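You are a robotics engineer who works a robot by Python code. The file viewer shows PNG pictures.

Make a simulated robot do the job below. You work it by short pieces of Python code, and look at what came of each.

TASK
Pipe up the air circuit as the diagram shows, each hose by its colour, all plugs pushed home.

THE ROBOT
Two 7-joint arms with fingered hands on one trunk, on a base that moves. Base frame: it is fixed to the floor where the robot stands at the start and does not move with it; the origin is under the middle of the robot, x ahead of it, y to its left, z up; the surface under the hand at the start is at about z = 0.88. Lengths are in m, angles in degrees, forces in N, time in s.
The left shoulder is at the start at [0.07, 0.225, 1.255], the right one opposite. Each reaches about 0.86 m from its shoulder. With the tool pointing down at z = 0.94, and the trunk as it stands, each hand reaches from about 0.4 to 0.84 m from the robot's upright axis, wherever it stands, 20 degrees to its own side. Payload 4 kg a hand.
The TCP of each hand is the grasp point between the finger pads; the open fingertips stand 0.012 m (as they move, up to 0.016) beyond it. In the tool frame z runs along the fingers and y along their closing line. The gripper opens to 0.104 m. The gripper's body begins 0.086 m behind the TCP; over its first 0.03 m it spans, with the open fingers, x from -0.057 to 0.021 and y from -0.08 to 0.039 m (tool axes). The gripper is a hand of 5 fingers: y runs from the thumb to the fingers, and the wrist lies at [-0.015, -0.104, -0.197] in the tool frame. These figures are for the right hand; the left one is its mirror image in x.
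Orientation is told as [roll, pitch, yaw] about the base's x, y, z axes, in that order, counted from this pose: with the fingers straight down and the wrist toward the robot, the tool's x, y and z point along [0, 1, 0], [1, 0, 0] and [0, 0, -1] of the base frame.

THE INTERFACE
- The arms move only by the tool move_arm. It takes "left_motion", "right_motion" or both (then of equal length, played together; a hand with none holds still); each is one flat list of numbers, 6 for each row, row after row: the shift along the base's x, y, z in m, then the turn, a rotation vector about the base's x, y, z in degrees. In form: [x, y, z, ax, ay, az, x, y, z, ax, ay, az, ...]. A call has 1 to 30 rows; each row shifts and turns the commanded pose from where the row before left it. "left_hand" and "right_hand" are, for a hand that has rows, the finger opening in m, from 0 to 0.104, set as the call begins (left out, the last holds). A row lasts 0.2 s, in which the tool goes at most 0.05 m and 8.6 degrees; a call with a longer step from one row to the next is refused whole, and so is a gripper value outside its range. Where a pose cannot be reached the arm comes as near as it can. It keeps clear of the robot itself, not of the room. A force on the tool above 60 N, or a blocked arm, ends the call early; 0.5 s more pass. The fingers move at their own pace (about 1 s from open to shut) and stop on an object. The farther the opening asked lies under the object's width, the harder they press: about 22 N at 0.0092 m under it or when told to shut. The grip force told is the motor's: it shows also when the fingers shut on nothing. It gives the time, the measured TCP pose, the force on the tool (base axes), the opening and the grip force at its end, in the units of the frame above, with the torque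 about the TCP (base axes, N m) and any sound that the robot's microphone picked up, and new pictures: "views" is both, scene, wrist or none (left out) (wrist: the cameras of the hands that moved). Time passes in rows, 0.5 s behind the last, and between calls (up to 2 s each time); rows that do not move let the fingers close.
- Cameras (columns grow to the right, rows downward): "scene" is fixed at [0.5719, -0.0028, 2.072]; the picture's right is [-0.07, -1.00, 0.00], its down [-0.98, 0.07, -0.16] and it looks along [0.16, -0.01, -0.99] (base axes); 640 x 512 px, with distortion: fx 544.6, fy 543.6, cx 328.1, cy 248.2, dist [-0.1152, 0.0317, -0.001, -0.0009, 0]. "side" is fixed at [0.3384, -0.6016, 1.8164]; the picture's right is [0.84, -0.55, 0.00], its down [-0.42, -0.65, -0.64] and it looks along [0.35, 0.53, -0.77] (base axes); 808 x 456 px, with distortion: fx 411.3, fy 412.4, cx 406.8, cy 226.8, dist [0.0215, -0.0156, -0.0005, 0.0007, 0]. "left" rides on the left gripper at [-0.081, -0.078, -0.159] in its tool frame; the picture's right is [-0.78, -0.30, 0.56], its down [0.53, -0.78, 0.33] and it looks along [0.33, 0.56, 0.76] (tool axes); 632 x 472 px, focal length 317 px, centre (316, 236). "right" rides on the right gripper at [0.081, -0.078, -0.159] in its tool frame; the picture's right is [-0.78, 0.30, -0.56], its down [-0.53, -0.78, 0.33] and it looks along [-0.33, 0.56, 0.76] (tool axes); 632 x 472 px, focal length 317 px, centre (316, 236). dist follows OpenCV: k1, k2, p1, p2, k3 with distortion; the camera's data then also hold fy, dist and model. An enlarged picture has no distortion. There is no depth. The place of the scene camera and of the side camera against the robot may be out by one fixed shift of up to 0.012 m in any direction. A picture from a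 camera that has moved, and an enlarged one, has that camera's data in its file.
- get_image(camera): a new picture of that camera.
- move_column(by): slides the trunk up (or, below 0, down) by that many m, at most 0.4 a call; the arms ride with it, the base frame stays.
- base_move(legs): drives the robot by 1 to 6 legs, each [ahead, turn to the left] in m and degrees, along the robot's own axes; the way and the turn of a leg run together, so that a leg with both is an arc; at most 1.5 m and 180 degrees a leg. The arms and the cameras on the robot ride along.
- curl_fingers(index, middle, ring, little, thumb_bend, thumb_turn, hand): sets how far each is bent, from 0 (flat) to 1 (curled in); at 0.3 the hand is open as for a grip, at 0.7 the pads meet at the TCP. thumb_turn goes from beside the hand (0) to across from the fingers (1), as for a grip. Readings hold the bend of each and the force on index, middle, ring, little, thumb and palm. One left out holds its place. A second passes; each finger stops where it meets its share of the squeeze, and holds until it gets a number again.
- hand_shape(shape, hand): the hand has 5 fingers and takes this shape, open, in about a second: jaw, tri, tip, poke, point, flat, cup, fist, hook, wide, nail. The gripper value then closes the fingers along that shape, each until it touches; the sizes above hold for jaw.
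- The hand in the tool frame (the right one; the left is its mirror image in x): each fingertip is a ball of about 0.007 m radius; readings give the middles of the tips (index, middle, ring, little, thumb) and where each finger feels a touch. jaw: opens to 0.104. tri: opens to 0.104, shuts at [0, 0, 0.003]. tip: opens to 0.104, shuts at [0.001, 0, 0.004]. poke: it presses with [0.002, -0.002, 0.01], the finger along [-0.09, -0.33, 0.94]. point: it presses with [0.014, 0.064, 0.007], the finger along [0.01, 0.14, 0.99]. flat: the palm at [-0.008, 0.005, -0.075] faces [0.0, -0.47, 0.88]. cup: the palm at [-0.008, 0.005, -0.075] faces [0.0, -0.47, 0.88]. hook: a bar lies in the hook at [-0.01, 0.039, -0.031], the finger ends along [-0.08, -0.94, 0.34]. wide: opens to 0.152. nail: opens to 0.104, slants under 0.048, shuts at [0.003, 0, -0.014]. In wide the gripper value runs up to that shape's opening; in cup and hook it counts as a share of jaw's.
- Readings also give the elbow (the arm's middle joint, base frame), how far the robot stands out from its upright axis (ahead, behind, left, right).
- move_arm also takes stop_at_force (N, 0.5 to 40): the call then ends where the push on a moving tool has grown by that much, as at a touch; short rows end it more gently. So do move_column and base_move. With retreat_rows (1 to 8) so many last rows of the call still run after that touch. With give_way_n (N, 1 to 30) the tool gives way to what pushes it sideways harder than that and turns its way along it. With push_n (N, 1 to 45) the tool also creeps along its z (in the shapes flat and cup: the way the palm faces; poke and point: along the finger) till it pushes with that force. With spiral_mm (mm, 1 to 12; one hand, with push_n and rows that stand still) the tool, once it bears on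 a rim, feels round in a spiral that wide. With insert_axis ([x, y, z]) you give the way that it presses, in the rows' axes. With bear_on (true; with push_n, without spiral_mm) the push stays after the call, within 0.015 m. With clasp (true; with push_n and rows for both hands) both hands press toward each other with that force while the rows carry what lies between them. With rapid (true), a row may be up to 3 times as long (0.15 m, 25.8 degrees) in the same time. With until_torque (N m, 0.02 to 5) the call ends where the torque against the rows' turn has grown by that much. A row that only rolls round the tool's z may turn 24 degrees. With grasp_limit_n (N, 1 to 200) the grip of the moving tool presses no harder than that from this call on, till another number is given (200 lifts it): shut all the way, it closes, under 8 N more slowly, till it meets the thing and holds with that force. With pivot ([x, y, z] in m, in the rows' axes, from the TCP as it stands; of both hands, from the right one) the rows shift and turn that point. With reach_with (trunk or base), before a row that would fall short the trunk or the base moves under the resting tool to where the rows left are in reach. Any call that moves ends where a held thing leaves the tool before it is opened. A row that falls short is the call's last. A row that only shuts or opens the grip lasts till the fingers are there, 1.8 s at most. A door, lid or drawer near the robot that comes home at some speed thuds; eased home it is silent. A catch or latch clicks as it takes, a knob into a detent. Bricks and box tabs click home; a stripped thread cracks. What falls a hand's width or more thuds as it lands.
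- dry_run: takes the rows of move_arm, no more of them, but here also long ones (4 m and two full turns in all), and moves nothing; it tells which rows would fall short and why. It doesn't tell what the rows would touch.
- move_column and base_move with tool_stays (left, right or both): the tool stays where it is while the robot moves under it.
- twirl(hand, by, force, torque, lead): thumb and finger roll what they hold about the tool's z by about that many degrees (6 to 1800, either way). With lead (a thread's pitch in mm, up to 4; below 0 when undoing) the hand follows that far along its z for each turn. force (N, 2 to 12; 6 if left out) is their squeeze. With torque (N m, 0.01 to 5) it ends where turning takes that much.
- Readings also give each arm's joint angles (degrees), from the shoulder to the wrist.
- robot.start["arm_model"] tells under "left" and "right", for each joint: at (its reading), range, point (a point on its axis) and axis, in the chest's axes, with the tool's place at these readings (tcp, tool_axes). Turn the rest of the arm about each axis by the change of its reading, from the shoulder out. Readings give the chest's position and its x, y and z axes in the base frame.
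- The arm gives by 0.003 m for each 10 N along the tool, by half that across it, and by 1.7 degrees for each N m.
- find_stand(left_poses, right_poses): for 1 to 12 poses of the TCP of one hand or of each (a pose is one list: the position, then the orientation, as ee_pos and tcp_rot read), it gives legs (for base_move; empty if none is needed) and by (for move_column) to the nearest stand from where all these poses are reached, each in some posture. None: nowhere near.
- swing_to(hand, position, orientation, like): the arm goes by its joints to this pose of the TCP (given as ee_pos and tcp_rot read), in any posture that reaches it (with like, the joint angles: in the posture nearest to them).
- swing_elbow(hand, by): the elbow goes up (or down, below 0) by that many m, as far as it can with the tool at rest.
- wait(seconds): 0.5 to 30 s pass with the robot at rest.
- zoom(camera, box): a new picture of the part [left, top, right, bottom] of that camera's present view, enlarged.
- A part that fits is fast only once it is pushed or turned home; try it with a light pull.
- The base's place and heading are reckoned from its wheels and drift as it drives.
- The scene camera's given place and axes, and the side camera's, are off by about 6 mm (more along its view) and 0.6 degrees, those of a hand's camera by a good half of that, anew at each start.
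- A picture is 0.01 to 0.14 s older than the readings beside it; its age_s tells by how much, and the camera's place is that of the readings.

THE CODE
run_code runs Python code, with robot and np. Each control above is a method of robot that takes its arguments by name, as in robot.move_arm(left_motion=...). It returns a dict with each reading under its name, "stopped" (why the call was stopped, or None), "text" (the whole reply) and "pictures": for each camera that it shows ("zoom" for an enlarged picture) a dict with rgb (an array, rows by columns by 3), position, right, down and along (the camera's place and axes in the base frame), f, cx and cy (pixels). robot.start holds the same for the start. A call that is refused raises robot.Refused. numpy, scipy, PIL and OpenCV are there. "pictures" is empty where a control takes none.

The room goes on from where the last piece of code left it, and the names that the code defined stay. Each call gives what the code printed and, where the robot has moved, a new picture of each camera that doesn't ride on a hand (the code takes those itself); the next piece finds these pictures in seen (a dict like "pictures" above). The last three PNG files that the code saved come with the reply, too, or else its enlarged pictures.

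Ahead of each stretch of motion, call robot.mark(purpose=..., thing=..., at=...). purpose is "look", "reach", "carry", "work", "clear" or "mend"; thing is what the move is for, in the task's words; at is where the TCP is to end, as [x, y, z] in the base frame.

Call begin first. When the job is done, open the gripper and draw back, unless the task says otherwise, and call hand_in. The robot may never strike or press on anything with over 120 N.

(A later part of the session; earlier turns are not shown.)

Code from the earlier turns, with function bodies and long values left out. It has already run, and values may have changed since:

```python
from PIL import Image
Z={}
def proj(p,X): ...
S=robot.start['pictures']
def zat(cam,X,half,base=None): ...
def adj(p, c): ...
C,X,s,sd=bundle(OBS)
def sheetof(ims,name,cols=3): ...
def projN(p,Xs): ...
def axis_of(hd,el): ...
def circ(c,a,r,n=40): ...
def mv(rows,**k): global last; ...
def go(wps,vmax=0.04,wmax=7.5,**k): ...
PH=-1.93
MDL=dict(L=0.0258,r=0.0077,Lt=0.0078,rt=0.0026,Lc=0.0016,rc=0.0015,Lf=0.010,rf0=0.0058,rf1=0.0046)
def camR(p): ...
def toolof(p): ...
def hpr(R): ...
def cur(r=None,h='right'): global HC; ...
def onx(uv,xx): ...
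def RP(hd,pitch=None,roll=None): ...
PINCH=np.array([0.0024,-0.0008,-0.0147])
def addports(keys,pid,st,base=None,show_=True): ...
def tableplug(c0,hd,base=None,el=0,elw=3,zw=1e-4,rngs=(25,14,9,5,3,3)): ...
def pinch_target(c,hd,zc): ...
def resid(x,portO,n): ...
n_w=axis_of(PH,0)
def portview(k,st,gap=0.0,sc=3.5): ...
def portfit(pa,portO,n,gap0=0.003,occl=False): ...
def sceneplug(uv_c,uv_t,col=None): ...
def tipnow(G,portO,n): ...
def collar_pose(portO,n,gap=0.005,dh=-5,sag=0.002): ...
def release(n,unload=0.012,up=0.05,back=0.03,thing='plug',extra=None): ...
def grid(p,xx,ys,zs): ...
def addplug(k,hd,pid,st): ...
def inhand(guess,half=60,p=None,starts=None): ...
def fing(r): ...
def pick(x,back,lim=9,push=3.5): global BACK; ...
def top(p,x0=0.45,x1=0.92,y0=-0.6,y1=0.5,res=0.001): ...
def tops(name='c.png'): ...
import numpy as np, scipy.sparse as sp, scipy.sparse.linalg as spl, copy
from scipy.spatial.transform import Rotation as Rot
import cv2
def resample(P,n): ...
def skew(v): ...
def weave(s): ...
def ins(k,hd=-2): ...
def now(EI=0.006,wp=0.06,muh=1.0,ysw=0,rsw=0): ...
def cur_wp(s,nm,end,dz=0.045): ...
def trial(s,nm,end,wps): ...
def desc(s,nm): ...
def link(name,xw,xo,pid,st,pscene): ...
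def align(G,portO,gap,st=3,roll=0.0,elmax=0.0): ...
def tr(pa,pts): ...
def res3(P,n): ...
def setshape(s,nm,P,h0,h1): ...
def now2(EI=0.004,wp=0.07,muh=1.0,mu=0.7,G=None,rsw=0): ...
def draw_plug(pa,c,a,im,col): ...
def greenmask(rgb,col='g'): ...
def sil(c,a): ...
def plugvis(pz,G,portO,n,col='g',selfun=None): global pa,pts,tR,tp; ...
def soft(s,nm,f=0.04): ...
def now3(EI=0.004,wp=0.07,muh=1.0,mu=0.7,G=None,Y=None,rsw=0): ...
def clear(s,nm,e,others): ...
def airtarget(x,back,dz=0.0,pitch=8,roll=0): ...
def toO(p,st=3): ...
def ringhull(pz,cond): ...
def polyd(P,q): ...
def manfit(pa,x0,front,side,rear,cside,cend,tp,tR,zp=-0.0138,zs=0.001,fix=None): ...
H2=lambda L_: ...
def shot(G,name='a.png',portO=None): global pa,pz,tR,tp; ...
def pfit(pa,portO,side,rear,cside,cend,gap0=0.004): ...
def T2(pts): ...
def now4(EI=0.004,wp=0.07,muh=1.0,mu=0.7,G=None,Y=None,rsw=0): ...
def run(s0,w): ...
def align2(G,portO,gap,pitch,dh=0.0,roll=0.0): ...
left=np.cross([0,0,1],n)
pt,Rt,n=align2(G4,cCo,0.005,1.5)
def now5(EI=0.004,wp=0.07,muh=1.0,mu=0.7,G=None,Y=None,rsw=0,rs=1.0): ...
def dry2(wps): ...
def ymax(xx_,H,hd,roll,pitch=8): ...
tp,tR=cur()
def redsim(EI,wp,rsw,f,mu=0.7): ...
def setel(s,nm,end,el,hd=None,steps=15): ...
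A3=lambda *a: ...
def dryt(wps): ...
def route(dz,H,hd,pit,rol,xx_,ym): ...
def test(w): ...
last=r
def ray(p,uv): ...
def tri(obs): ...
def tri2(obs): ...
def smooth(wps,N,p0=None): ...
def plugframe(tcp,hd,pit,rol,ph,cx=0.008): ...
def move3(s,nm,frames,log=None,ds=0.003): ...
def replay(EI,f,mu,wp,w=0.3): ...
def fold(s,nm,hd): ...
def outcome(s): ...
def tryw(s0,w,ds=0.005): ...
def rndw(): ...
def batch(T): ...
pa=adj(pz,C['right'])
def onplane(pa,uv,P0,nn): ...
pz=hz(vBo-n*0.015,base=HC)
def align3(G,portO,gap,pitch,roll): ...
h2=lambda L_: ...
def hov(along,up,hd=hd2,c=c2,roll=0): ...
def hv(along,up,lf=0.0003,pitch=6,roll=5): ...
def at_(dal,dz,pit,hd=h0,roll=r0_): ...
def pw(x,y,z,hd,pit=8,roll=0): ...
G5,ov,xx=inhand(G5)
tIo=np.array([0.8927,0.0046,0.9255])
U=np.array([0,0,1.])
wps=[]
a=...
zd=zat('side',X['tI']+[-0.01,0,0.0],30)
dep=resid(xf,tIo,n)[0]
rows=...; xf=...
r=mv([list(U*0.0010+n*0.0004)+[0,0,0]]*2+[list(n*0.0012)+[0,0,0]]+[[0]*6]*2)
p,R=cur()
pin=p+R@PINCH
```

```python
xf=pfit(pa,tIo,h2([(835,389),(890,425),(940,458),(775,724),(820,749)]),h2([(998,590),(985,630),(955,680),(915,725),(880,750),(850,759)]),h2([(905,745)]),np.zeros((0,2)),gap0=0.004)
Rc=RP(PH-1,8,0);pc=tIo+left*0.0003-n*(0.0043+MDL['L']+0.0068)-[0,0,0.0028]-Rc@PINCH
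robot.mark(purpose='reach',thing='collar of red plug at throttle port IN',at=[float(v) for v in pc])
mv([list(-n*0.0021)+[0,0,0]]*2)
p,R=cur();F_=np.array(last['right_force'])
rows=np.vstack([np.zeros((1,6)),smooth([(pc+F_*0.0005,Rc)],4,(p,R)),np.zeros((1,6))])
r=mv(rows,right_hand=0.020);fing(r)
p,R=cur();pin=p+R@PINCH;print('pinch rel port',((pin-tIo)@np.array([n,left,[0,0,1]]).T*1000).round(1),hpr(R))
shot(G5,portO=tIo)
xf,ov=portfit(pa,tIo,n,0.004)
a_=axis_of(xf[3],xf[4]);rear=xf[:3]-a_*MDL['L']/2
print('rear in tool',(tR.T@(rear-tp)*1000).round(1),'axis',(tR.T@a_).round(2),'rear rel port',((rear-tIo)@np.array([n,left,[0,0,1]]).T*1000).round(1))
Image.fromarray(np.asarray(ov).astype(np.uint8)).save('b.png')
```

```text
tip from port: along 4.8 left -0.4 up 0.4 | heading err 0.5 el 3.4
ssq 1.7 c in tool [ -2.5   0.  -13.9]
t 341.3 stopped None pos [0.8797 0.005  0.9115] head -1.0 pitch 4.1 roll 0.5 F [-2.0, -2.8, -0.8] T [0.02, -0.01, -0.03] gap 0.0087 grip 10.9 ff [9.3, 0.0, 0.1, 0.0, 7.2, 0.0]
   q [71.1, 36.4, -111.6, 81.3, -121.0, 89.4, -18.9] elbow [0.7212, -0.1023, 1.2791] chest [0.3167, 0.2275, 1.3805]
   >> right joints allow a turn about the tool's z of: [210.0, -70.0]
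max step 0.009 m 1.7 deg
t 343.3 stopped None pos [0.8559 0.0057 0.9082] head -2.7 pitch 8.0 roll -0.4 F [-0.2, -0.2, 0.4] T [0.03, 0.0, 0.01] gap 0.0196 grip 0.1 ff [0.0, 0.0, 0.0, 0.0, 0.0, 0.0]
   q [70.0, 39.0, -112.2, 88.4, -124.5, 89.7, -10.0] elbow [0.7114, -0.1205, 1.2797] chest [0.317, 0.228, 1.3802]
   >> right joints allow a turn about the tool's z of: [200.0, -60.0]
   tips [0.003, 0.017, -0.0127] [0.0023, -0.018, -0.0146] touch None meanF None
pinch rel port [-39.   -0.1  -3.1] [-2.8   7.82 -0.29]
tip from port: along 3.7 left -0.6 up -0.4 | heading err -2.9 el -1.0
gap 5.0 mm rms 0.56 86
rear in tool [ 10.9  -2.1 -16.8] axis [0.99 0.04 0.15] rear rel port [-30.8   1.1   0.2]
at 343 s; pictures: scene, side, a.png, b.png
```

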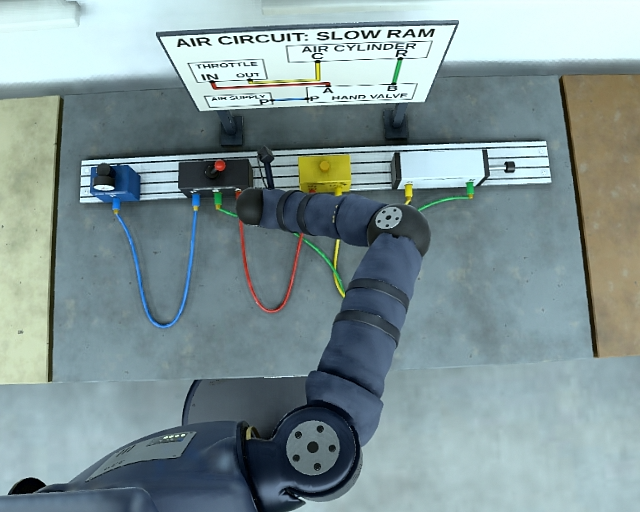

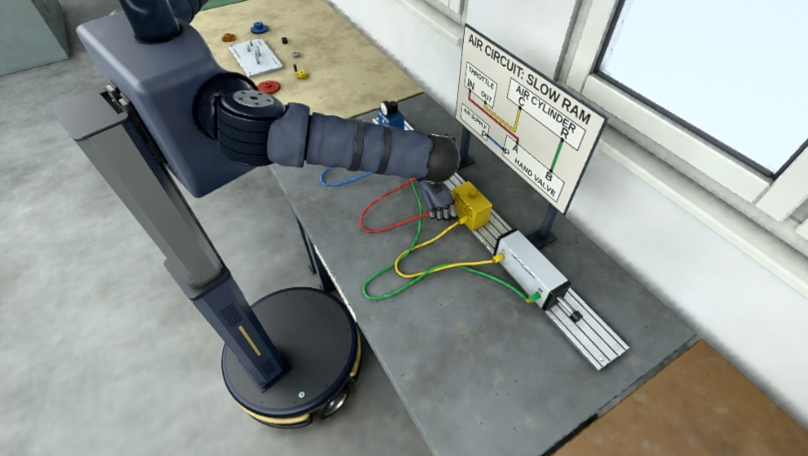

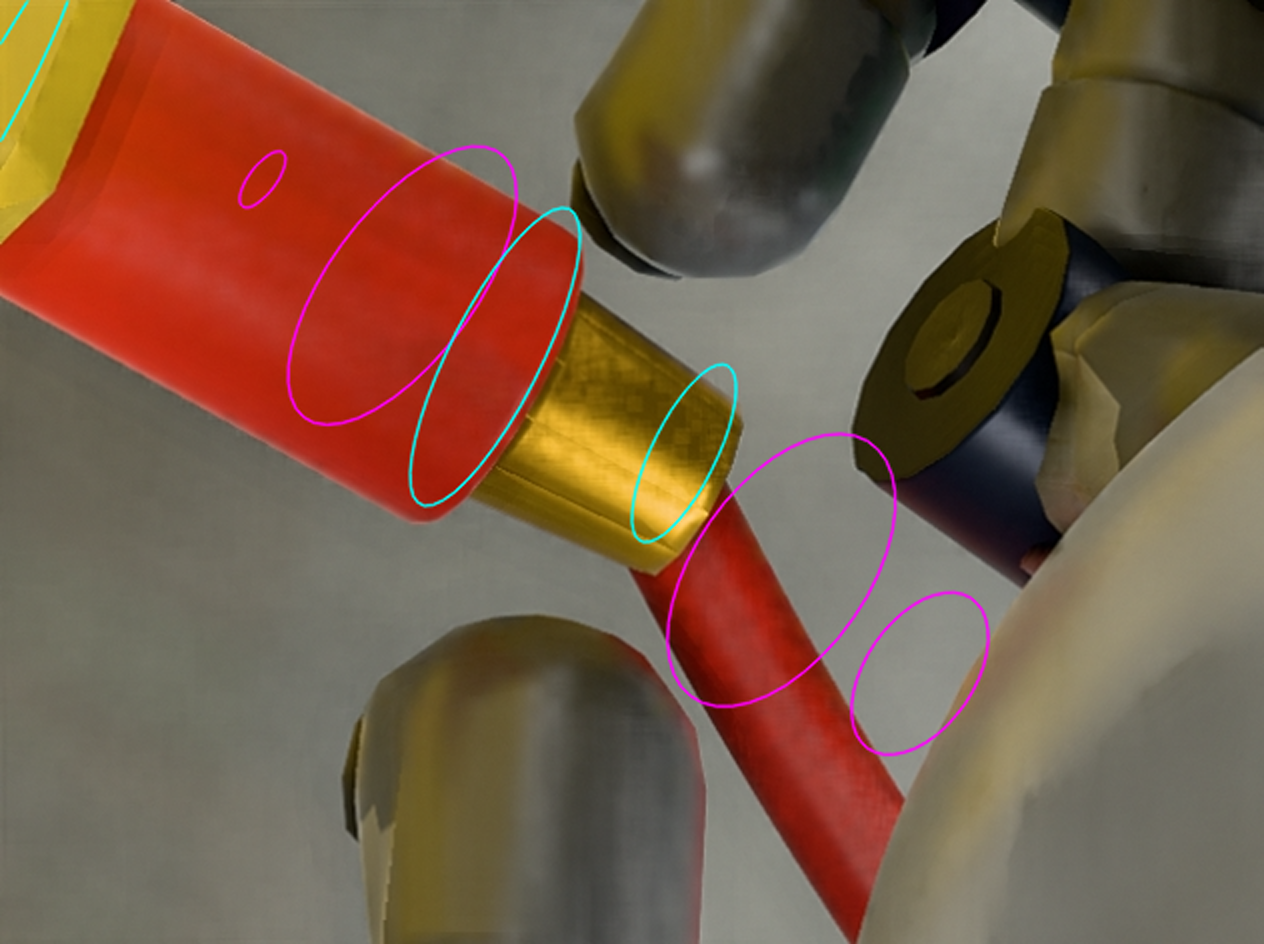

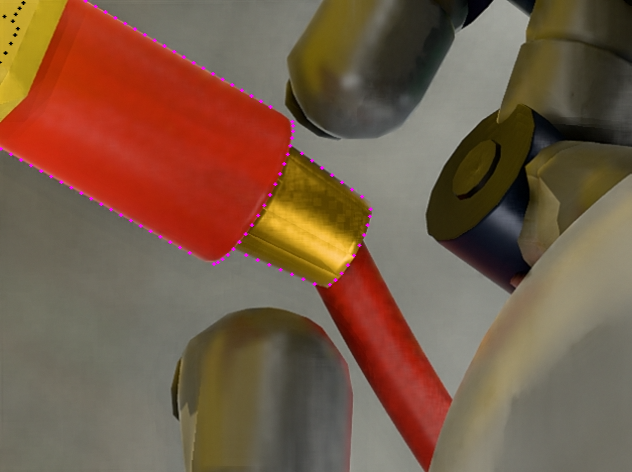

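```python
d=tR@np.array([0.0015,-0.0008,-0.0018]);print(d*1000)
r=mv([list(d)+[0,0,0]]+[[0]*6]*4,right_hand=0.0,grasp_limit_n=10);fing(r)
p,R=cur();pin=p+R@PINCH;print('pinch rel port',((pin-tIo)@np.array([n,left,[0,0,1]]).T*1000).round(1),hpr(R))
shot(G5,portO=tIo)
```

```text
[1.2778 0.7293 1.9913]
t 344.8 stopped None pos [0.856  0.0054 0.9106] head -2.8 pitch 7.9 roll -0.4 F [-0.9, 0.0, 0.3] T [0.02, -0.02, -0.01] gap 0.0048 grip 10.0 ff [8.4, 0.1, 0.0, 0.0, 6.9, 0.0]
   q [70.2, 39.0, -112.1, 88.5, -124.2, 90.0, -10.2] elbow [0.714, -0.1172, 1.2831] chest [0.3167, 0.2276, 1.3802]
   >> right joints allow a turn about the tool's z of: [200.0, -60.0]
   tips [0.0042, 0.007, -0.014] [0.0029, -0.0116, -0.0142] touch [[0.004, 0.0031, -0.0136], None, None, None, [0.003, -0.0071, -0.014]] meanF [-0.2, 0.31, 0.01]
pinch rel port [-37.2   1.4  -0.6] [-2.78  7.87 -0.29]
at 345 s; pictures: scene, side, a.png
```

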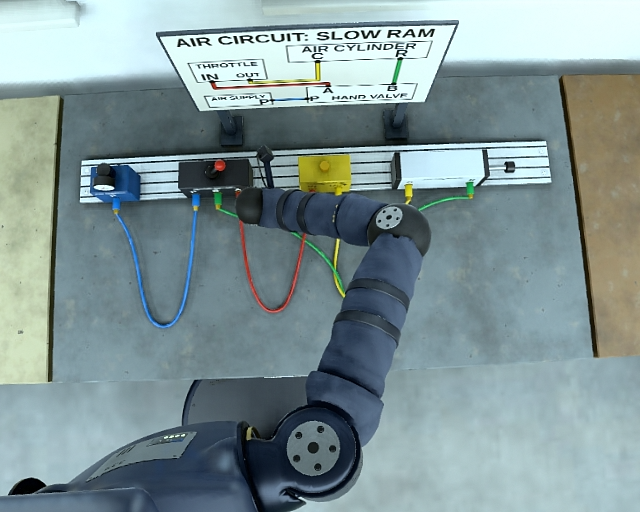

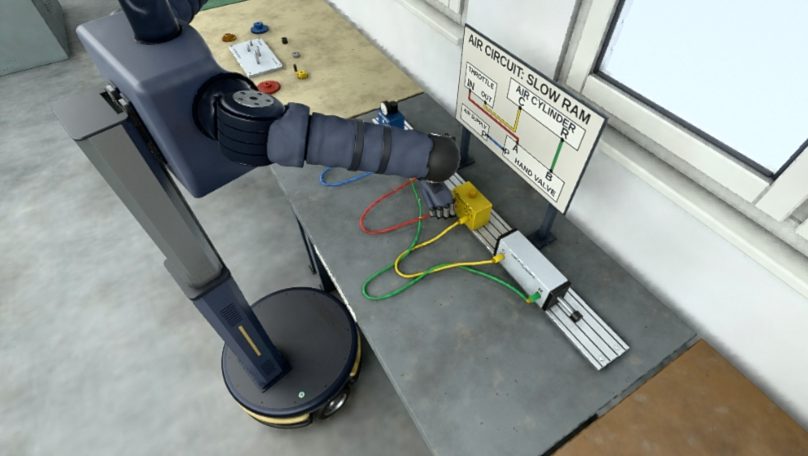

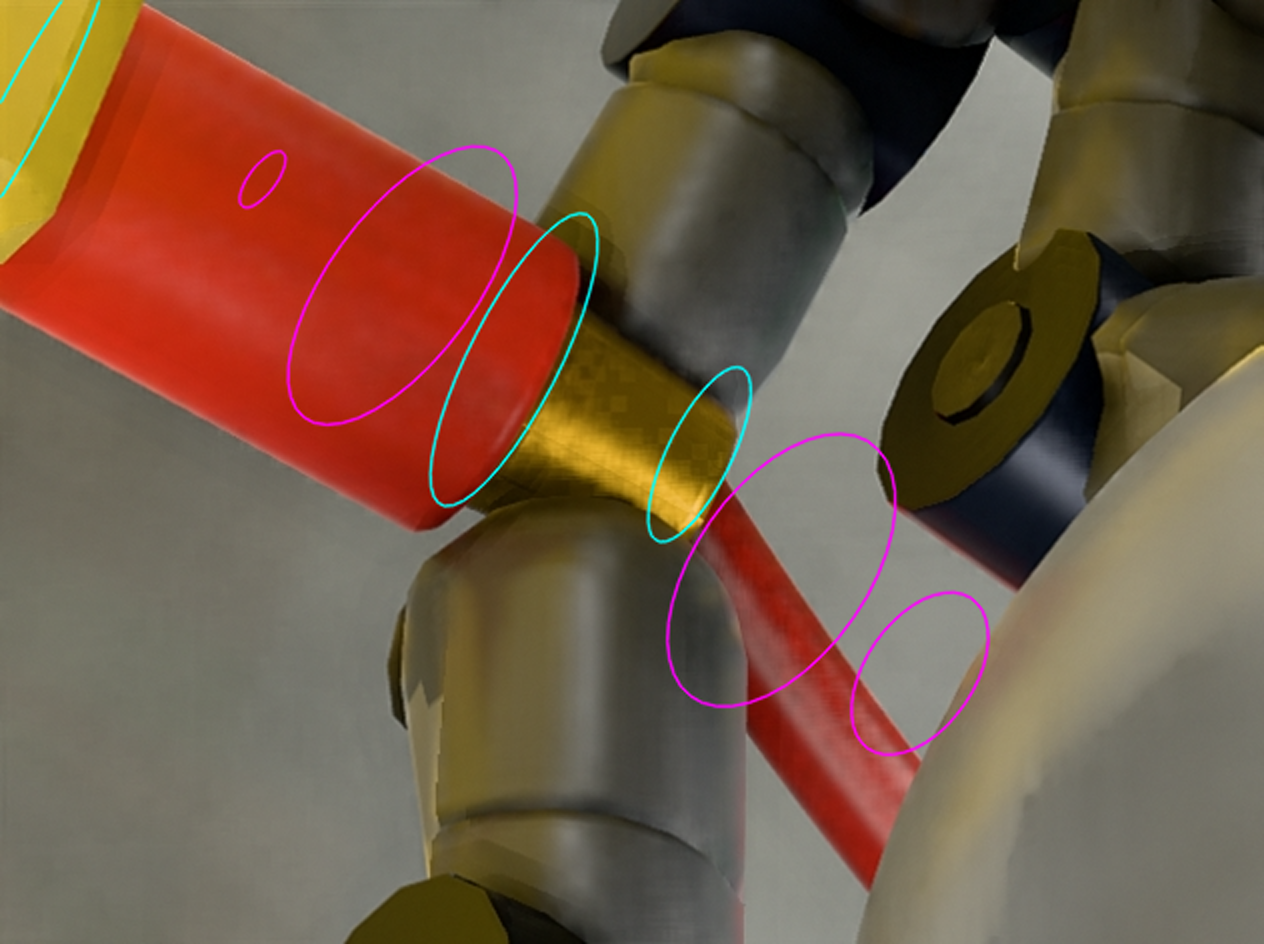

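```python
robot.mark(purpose='work',thing='red plug into throttle port IN',at=[0.863,0.005,0.911])
rows=[list(n*0.0017+U*0.0004)+[0,0,0]]*2+[list(n*0.0024)+[0,0,0]]*5+[[0]*6]
r=mv(rows,stop_at_force=20);fing(r)
p,R=cur();pin=p+R@PINCH;print('pinch rel port',((pin-tIo)@np.array([n,left,[0,0,1]]).T*1000).round(1),hpr(R))
shot(G5,portO=tIo)
```

```text
t 346.5 stopped None pos [0.8624 0.0037 0.9099] head -2.9 pitch 8.1 roll -0.2 F [-17.1, -1.3, -0.7] T [0.02, -0.25, -0.1] gap 0.0037 grip 10.1 ff [16.6, 0.0, 0.1, 0.1, 7.1, 0.1]
   q [70.2, 38.4, -111.9, 86.3, -123.9, 89.4, -11.6] elbow [0.7143, -0.1141, 1.2821] chest [0.3125, 0.2279, 1.3799]
   >> right joints allow a turn about the tool's z of: [200.0, -70.0]
   >> heard: snap
   tips [0.0049, 0.0083, -0.0129] [0.001, -0.0125, -0.016] touch [[0.0077, 0.0048, -0.0129], None, None, None, [0.0026, -0.0062, -0.0146]] meanF None
pinch rel port [-31.4  -2.2   0.1] [-2.94  7.99 -0.13]
at 347 s; pictures: scene, side, a.png
```

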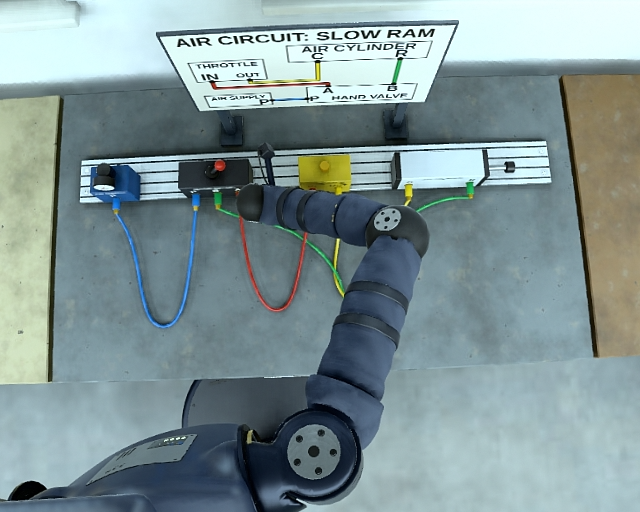

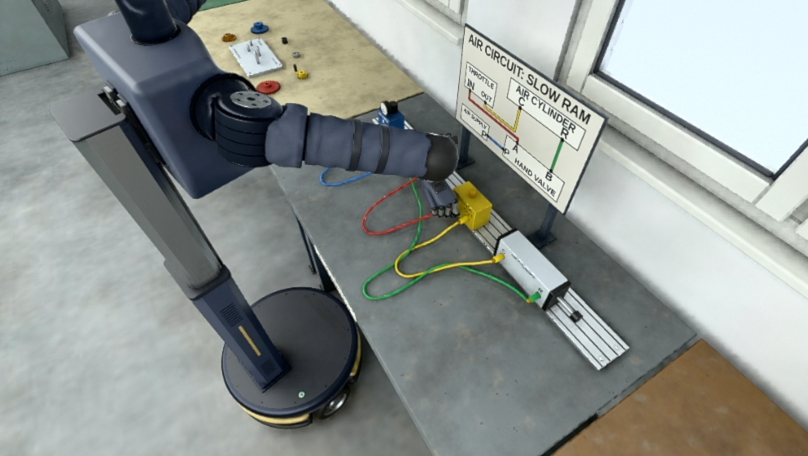

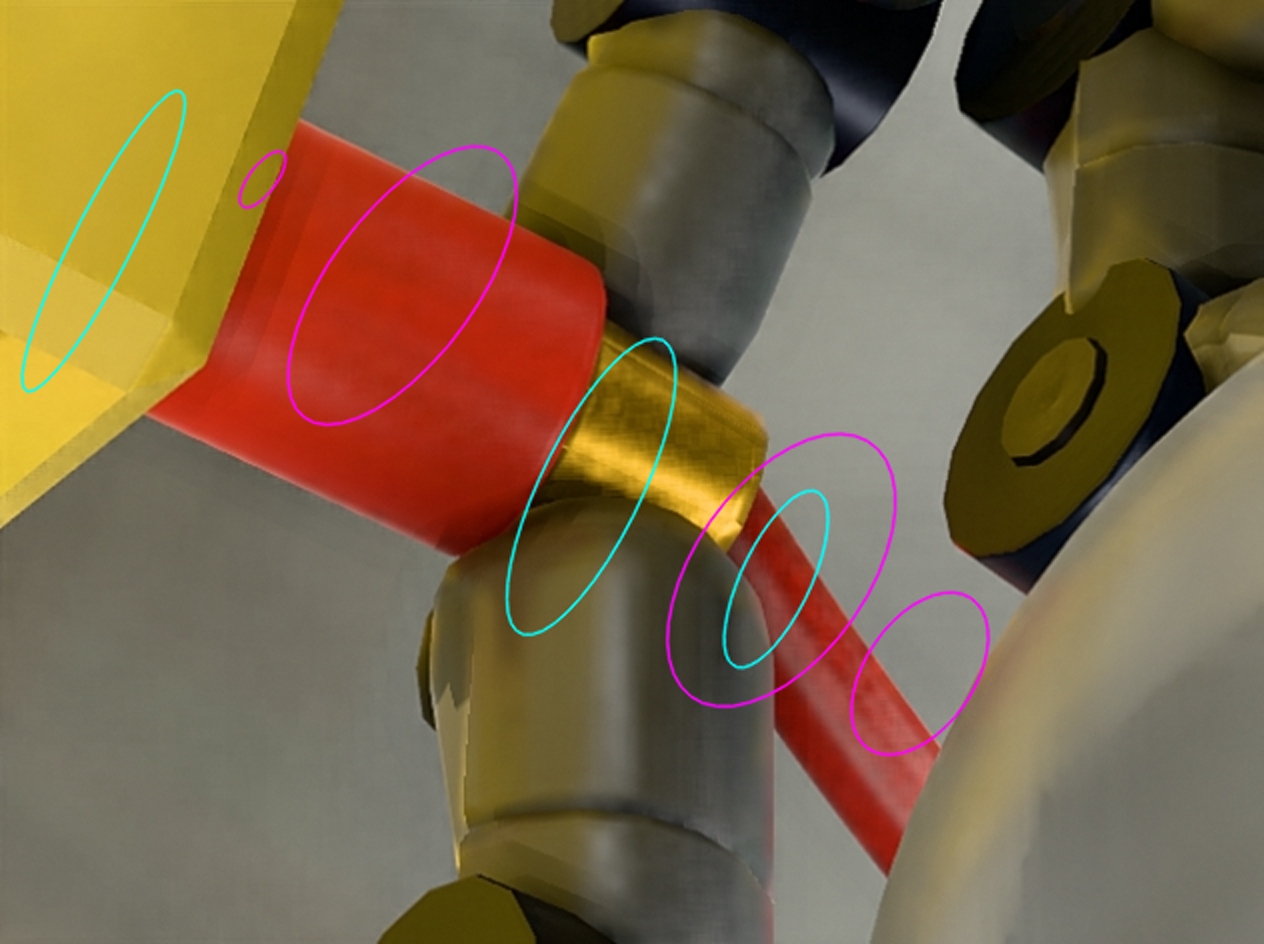

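```python
p,R=cur()
W1=(np.array([0.835,0.007,0.962]),R)
for tgt,hd in (((0.66,-0.03,1.05),-25),((0.68,-0.03,1.04),-20),((0.70,-0.02,1.04),-10)):
    W2_=[(np.array([0.77,-0.003,1.015]),RP(hd*0.4,8,0)),(np.array(tgt),RP(hd,8,0))]
    t=test([W1]+W2_);print(tgt,hd,t)
    if t=='ok':break
r=release(n,0.009,thing='red plug at throttle port IN',extra=[W1])
robot.mark(purpose='clear',thing='air circuit',at=[float(v) for v in W2_[-1][0]])
r=go(W2_,right_hand=0.104)
```

```text
(0.66, -0.03, 1.05) -25 ok
t 347.2 stopped None pos [0.8613 0.0037 0.9094] head -3.0 pitch 8.3 roll -0.3 F [-5.3, -2.8, 0.4] T [-0.01, -0.07, -0.08] gap 0.0038 grip 10.1 ff [11.5, 0.0, 0.0, 0.0, 6.6, 0.1]
   q [70.3, 38.9, -112.0, 87.7, -124.4, 89.7, -10.5] elbow [0.7125, -0.1165, 1.2799] chest [0.3154, 0.2269, 1.3803]
   >> right joints allow a turn about the tool's z of: [200.0, -70.0]
t 350.2 stopped None pos [0.8375 0.0098 0.9637] head -2.7 pitch 8.0 roll -0.3 F [-0.1, -0.6, 0.8] T [0.01, -0.01, -0.01] gap 0.0264 grip 0.0 ff [0.0, 0.0, 0.0, 0.0, 0.1, 0.1]
   q [75.0, 43.5, -110.5, 99.8, -122.1, 96.9, -7.9] elbow [0.7047, -0.1401, 1.3071] chest [0.3152, 0.2273, 1.3796]
   >> right joints allow a turn about the tool's z of: [200.0, -70.0]
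t 352.2 stopped None pos [ 0.6623 -0.0305  1.0531] head -25.2 pitch 7.9 roll 0.0 F [0.1, 0.5, -0.8] T [-0.01, 0.0, 0.0] gap 0.1042 grip 0.0 ff [0.0, 0.0, 0.0, 0.1, 0.1, 0.0]
   q [89.7, 57.7, -120.6, 135.7, -101.6, 105.1, 30.9] elbow [0.6682, -0.2061, 1.3654] chest [0.3166, 0.2276, 1.376]
   >> right joints allow a turn about the tool's z of: [190.0, -30.0]
at 352 s; pictures: scene, side
```

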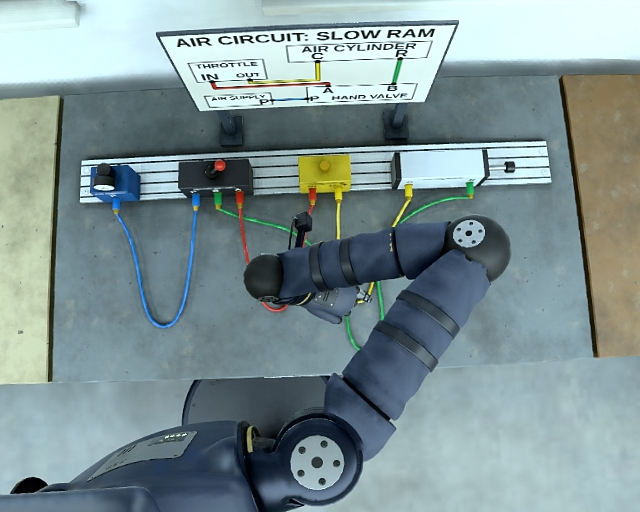

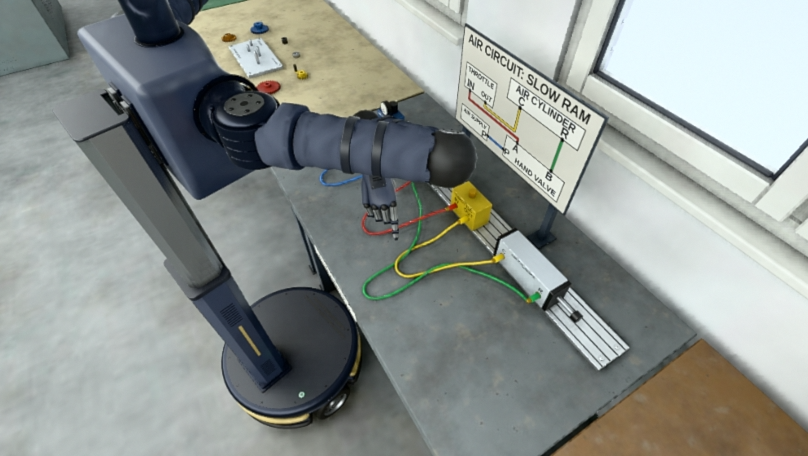

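```python
S['scene']=robot.get_image(camera='scene')['pictures']['scene']
ims=[];keys=['sP','vP','vB','vA','tI','tO','cC','cR']
for k in keys:
    ps=zat('scene',X[k]-n_w*0.008,54);psa=adj(ps,C['scene']);u,v=proj(psa,X[k]-n_w*0.008)
    sc=2.2;o=np.array([int(u)-80,int(v)-90]);im=ps['rgb'].astype(np.uint8)[o[1]:o[1]+190,o[0]:o[0]+160]
    big=np.ascontiguousarray(cv2.resize(im,None,fx=sc,fy=sc,interpolation=cv2.INTER_CUBIC))
    cv2.polylines(big,[np.round(((projN(psa,circ(X[k]-n_w*0.0258,n_w,0.0075))-o+.5)*sc-.5)*8).astype(np.int32)],True,(255,0,255),1,cv2.LINE_AA,3)
    cv2.putText(big,k,(5,400),0,0.9,(255,255,255),2);ims.append(big)
sheetof(ims,'a.png',4)
z1=robot.zoom(camera='scene',box=[150,10,470,266])['pictures']['zoom']
cv2.imwrite('b.png',cv2.resize(z1['rgb'].astype(np.uint8),None,fx=2,fy=2,interpolation=cv2.INTER_CUBIC)[...,::-1])
a,b=portview('tI',3,0.0,2.5);sheetof([a,b],'c.png',2)
```

```text
at 352 s; pictures: a.png, b.png, c.png
```

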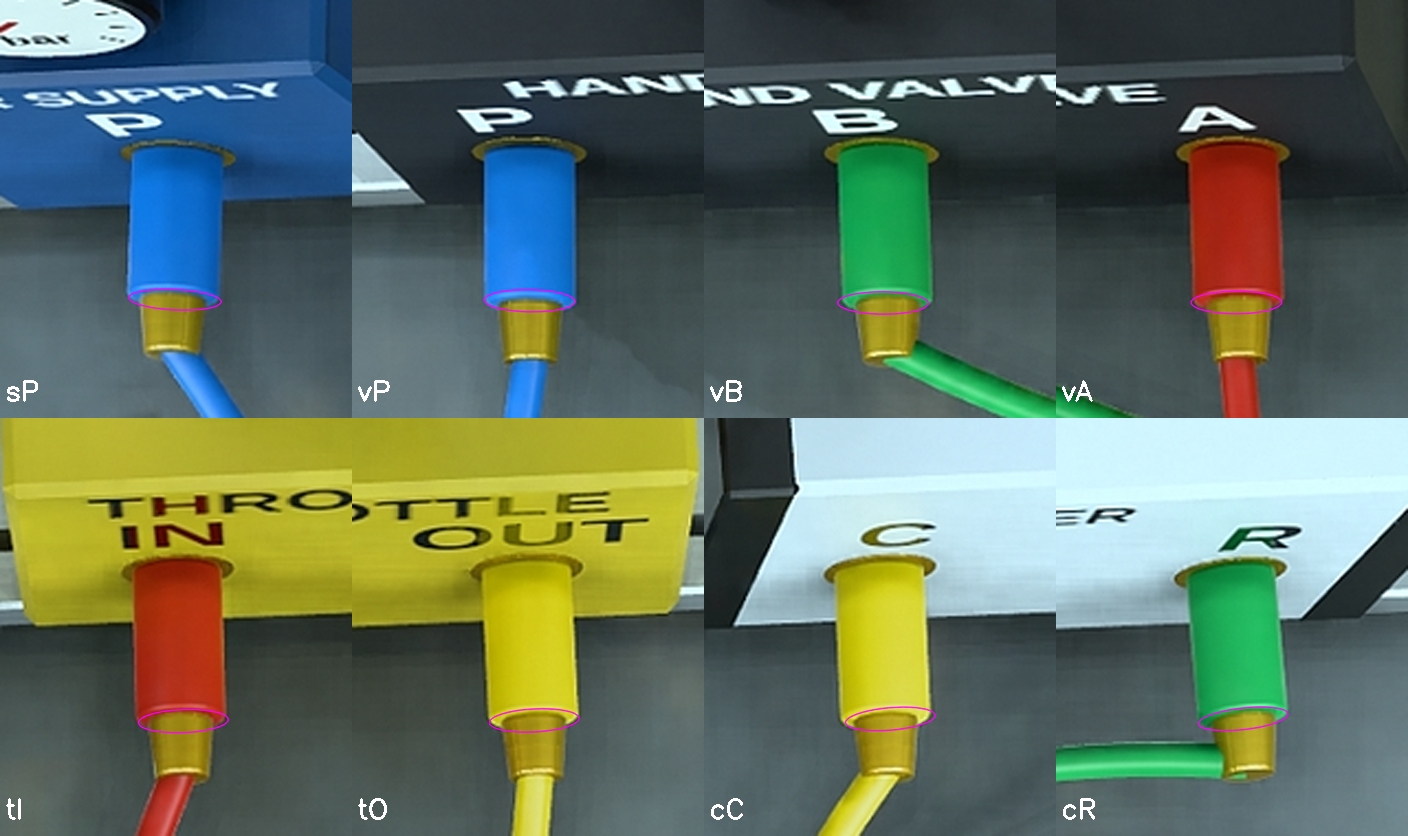

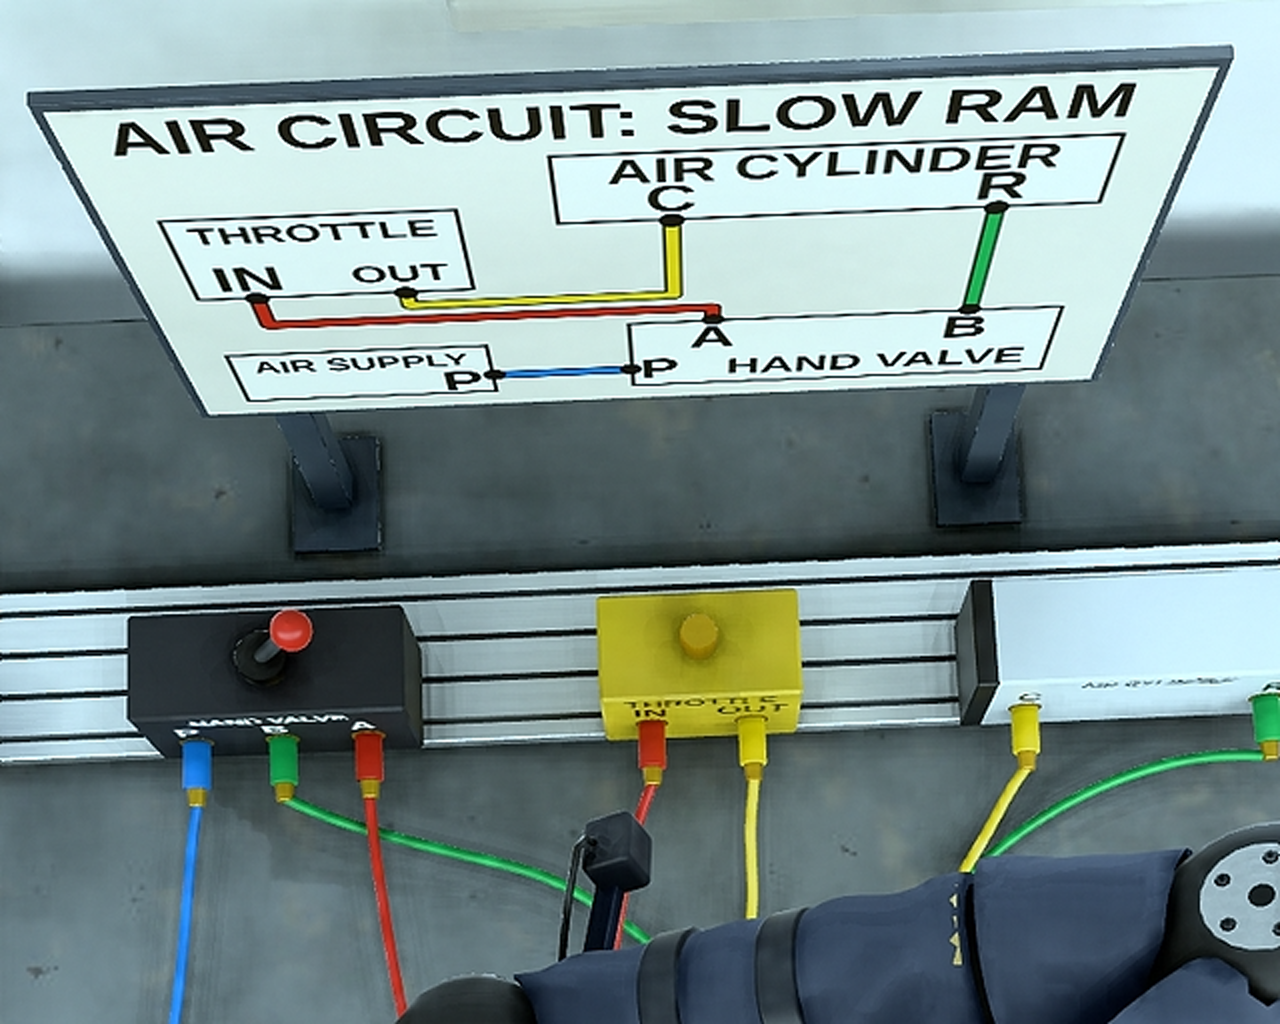

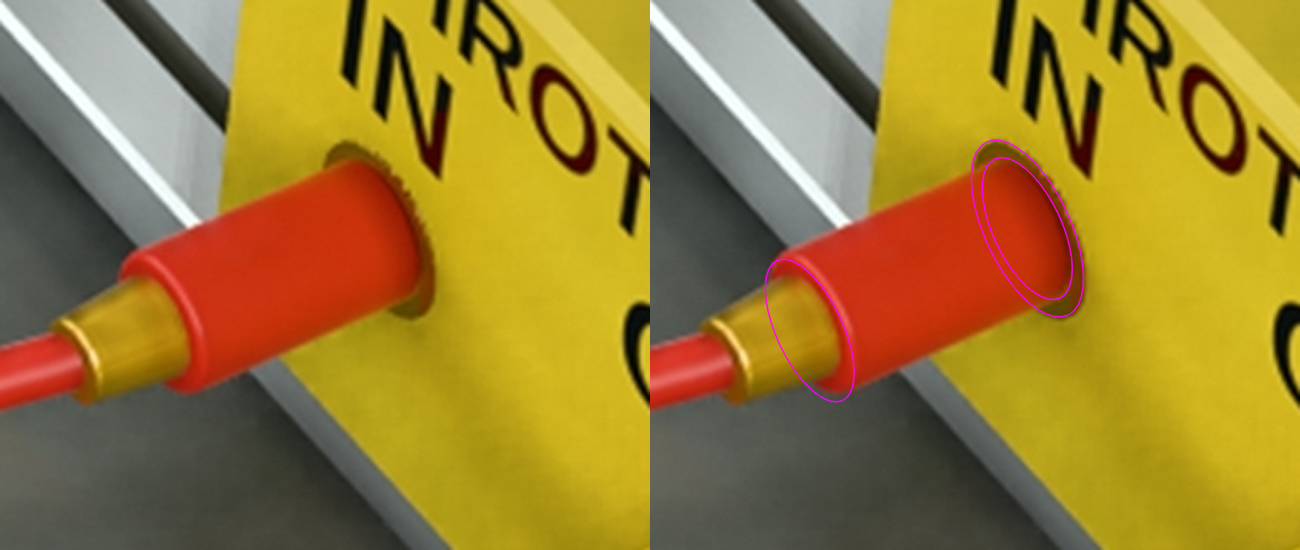

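```python
s0=robot.start['pictures']['scene']['rgb'].astype(np.uint8);s1=S['scene']['rgb'].astype(np.uint8)
cr=lambda a:cv2.resize(a[90:225,70:570],None,fx=3,fy=3,interpolation=cv2.INTER_CUBIC)
sheetof([cr(s0),cr(s1)],'a.png',1)
sheetof([s0,s1],'b.png',2)
```

```text
at 352 s; pictures: a.png, b.png
```

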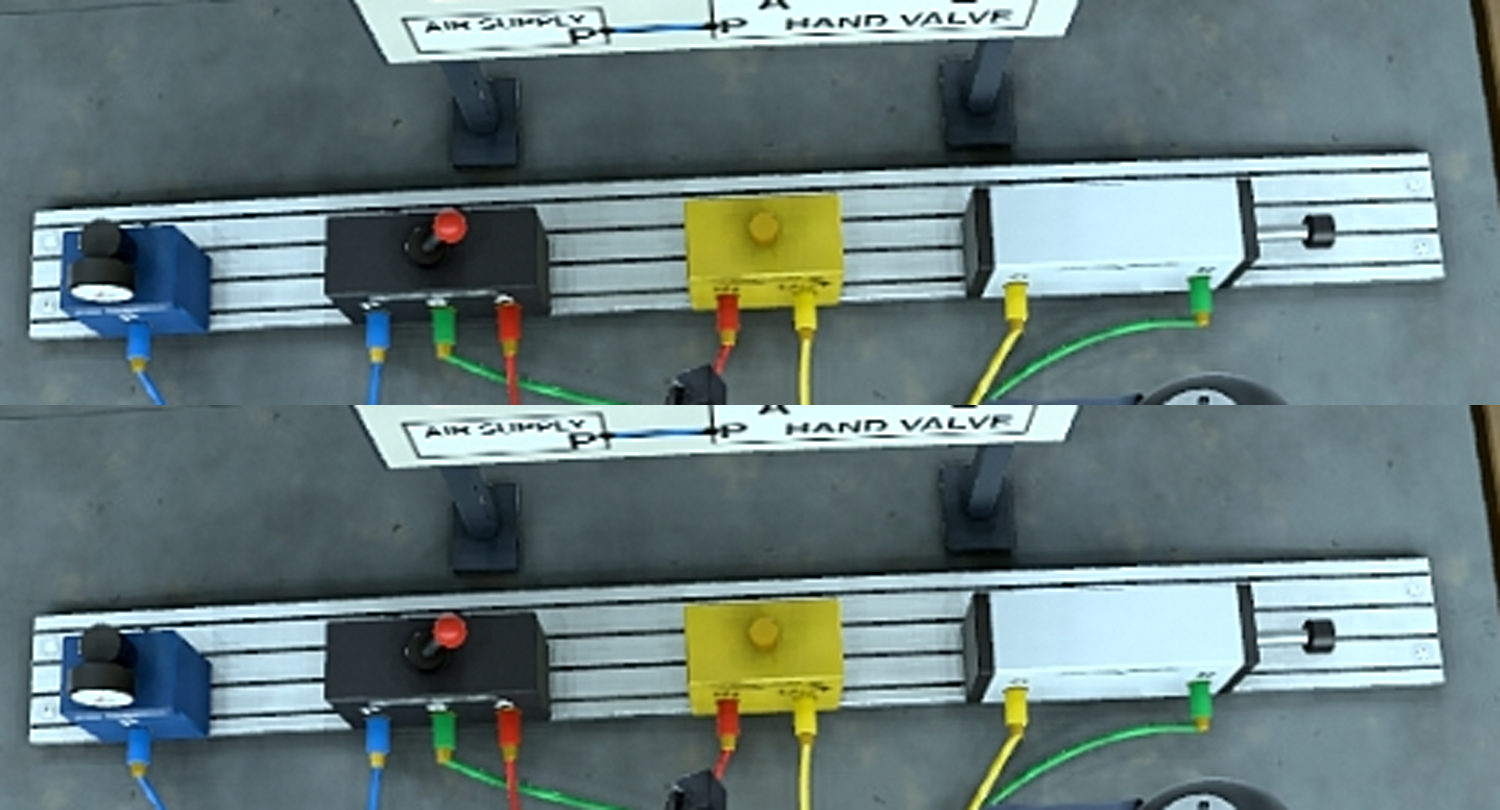

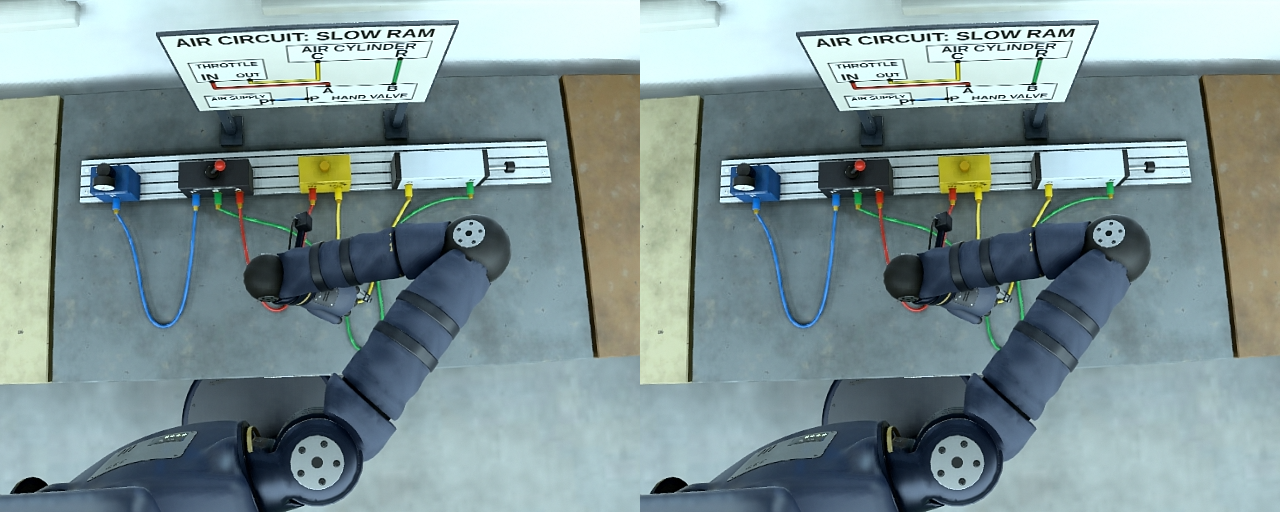

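```python
print(list(Z.keys()))
ims=[]
for k,v in list(Z.items())[:9]:
    im=np.ascontiguousarray(cv2.resize(v['rgb'].astype(np.uint8),(480,360)));cv2.putText(im,str(k),(5,25),0,0.8,(255,0,255),2);ims.append(im)
sheetof(ims,'a.png',3)
Image.fromarray(robot.start['pictures']['side']['rgb'].astype(np.uint8)).save('b.png')
```

```text
['s_blue', 's_yel', 's_red', 'd_left', 'd_right', 'd_hose', 'h0left', 'h0right', 'u1', 'u2', 'a', 'c', 'b', 'b2', 'b3', 'b4']
at 352 s; pictures: a.png, b.png
```

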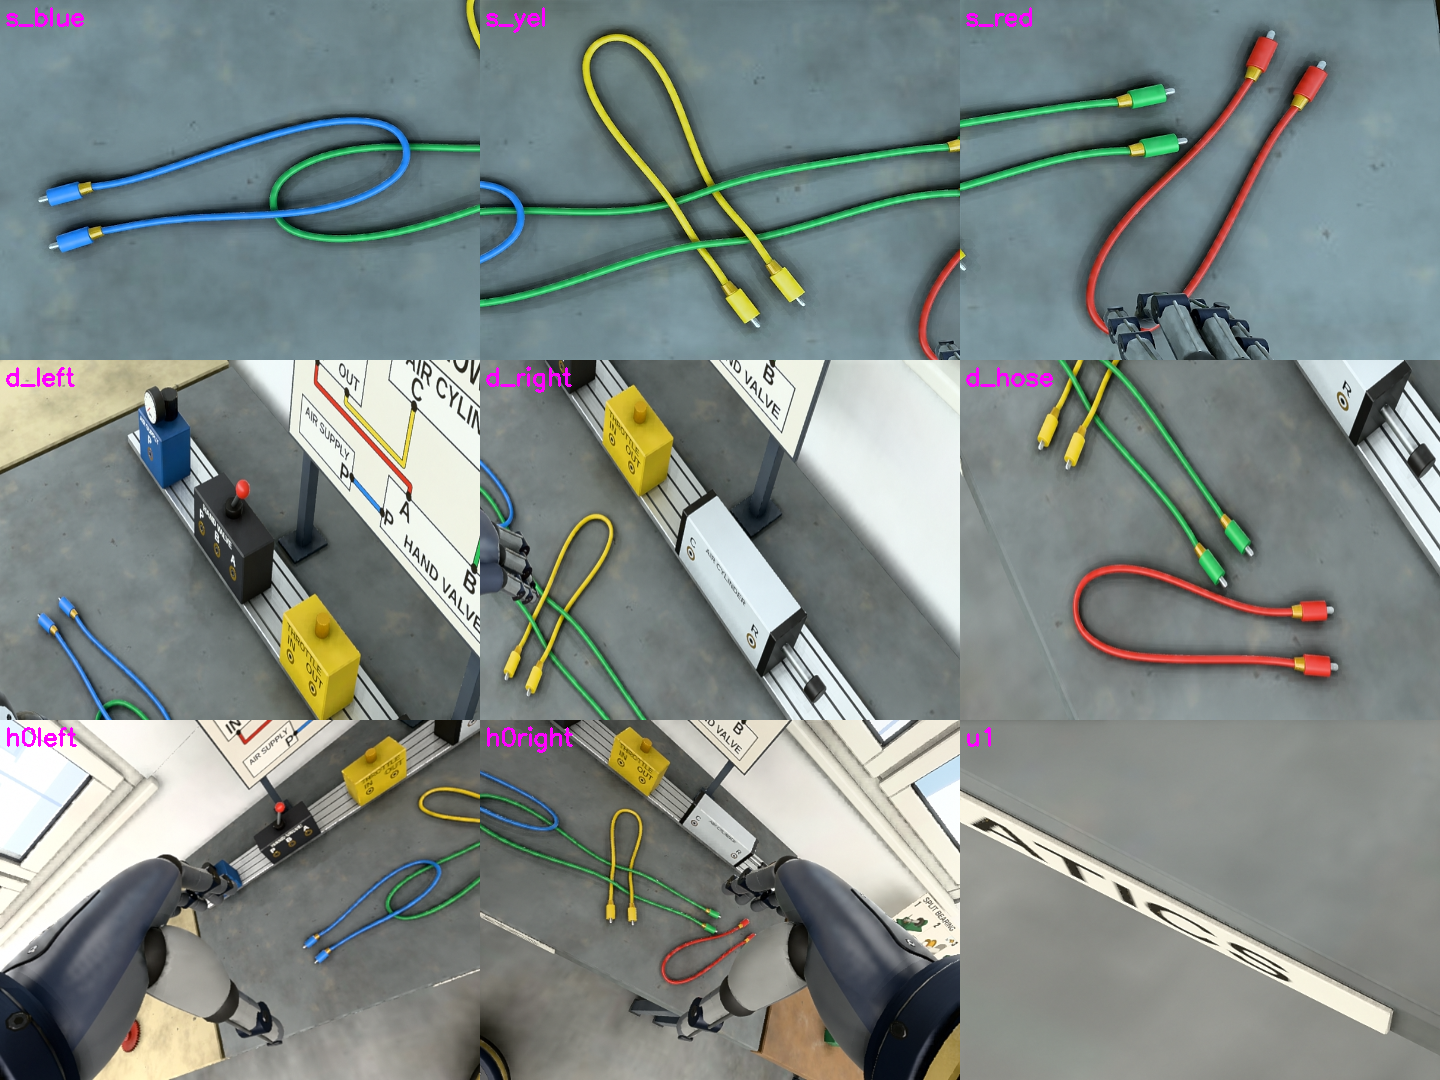

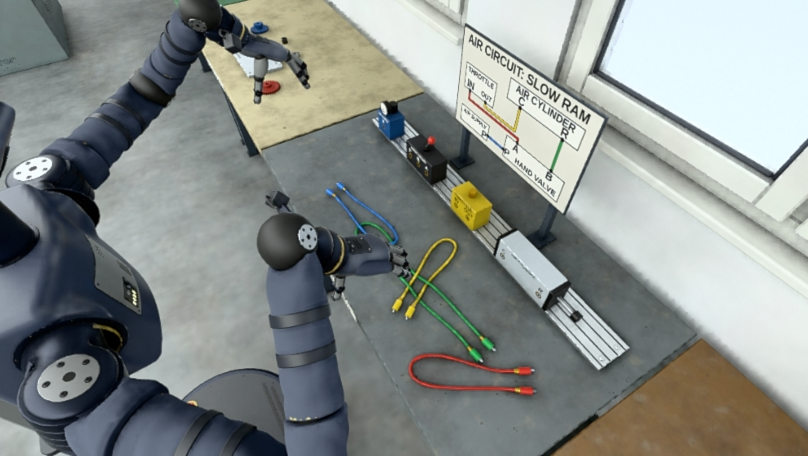

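Request:
hand_in()

```text
Handed in.
```

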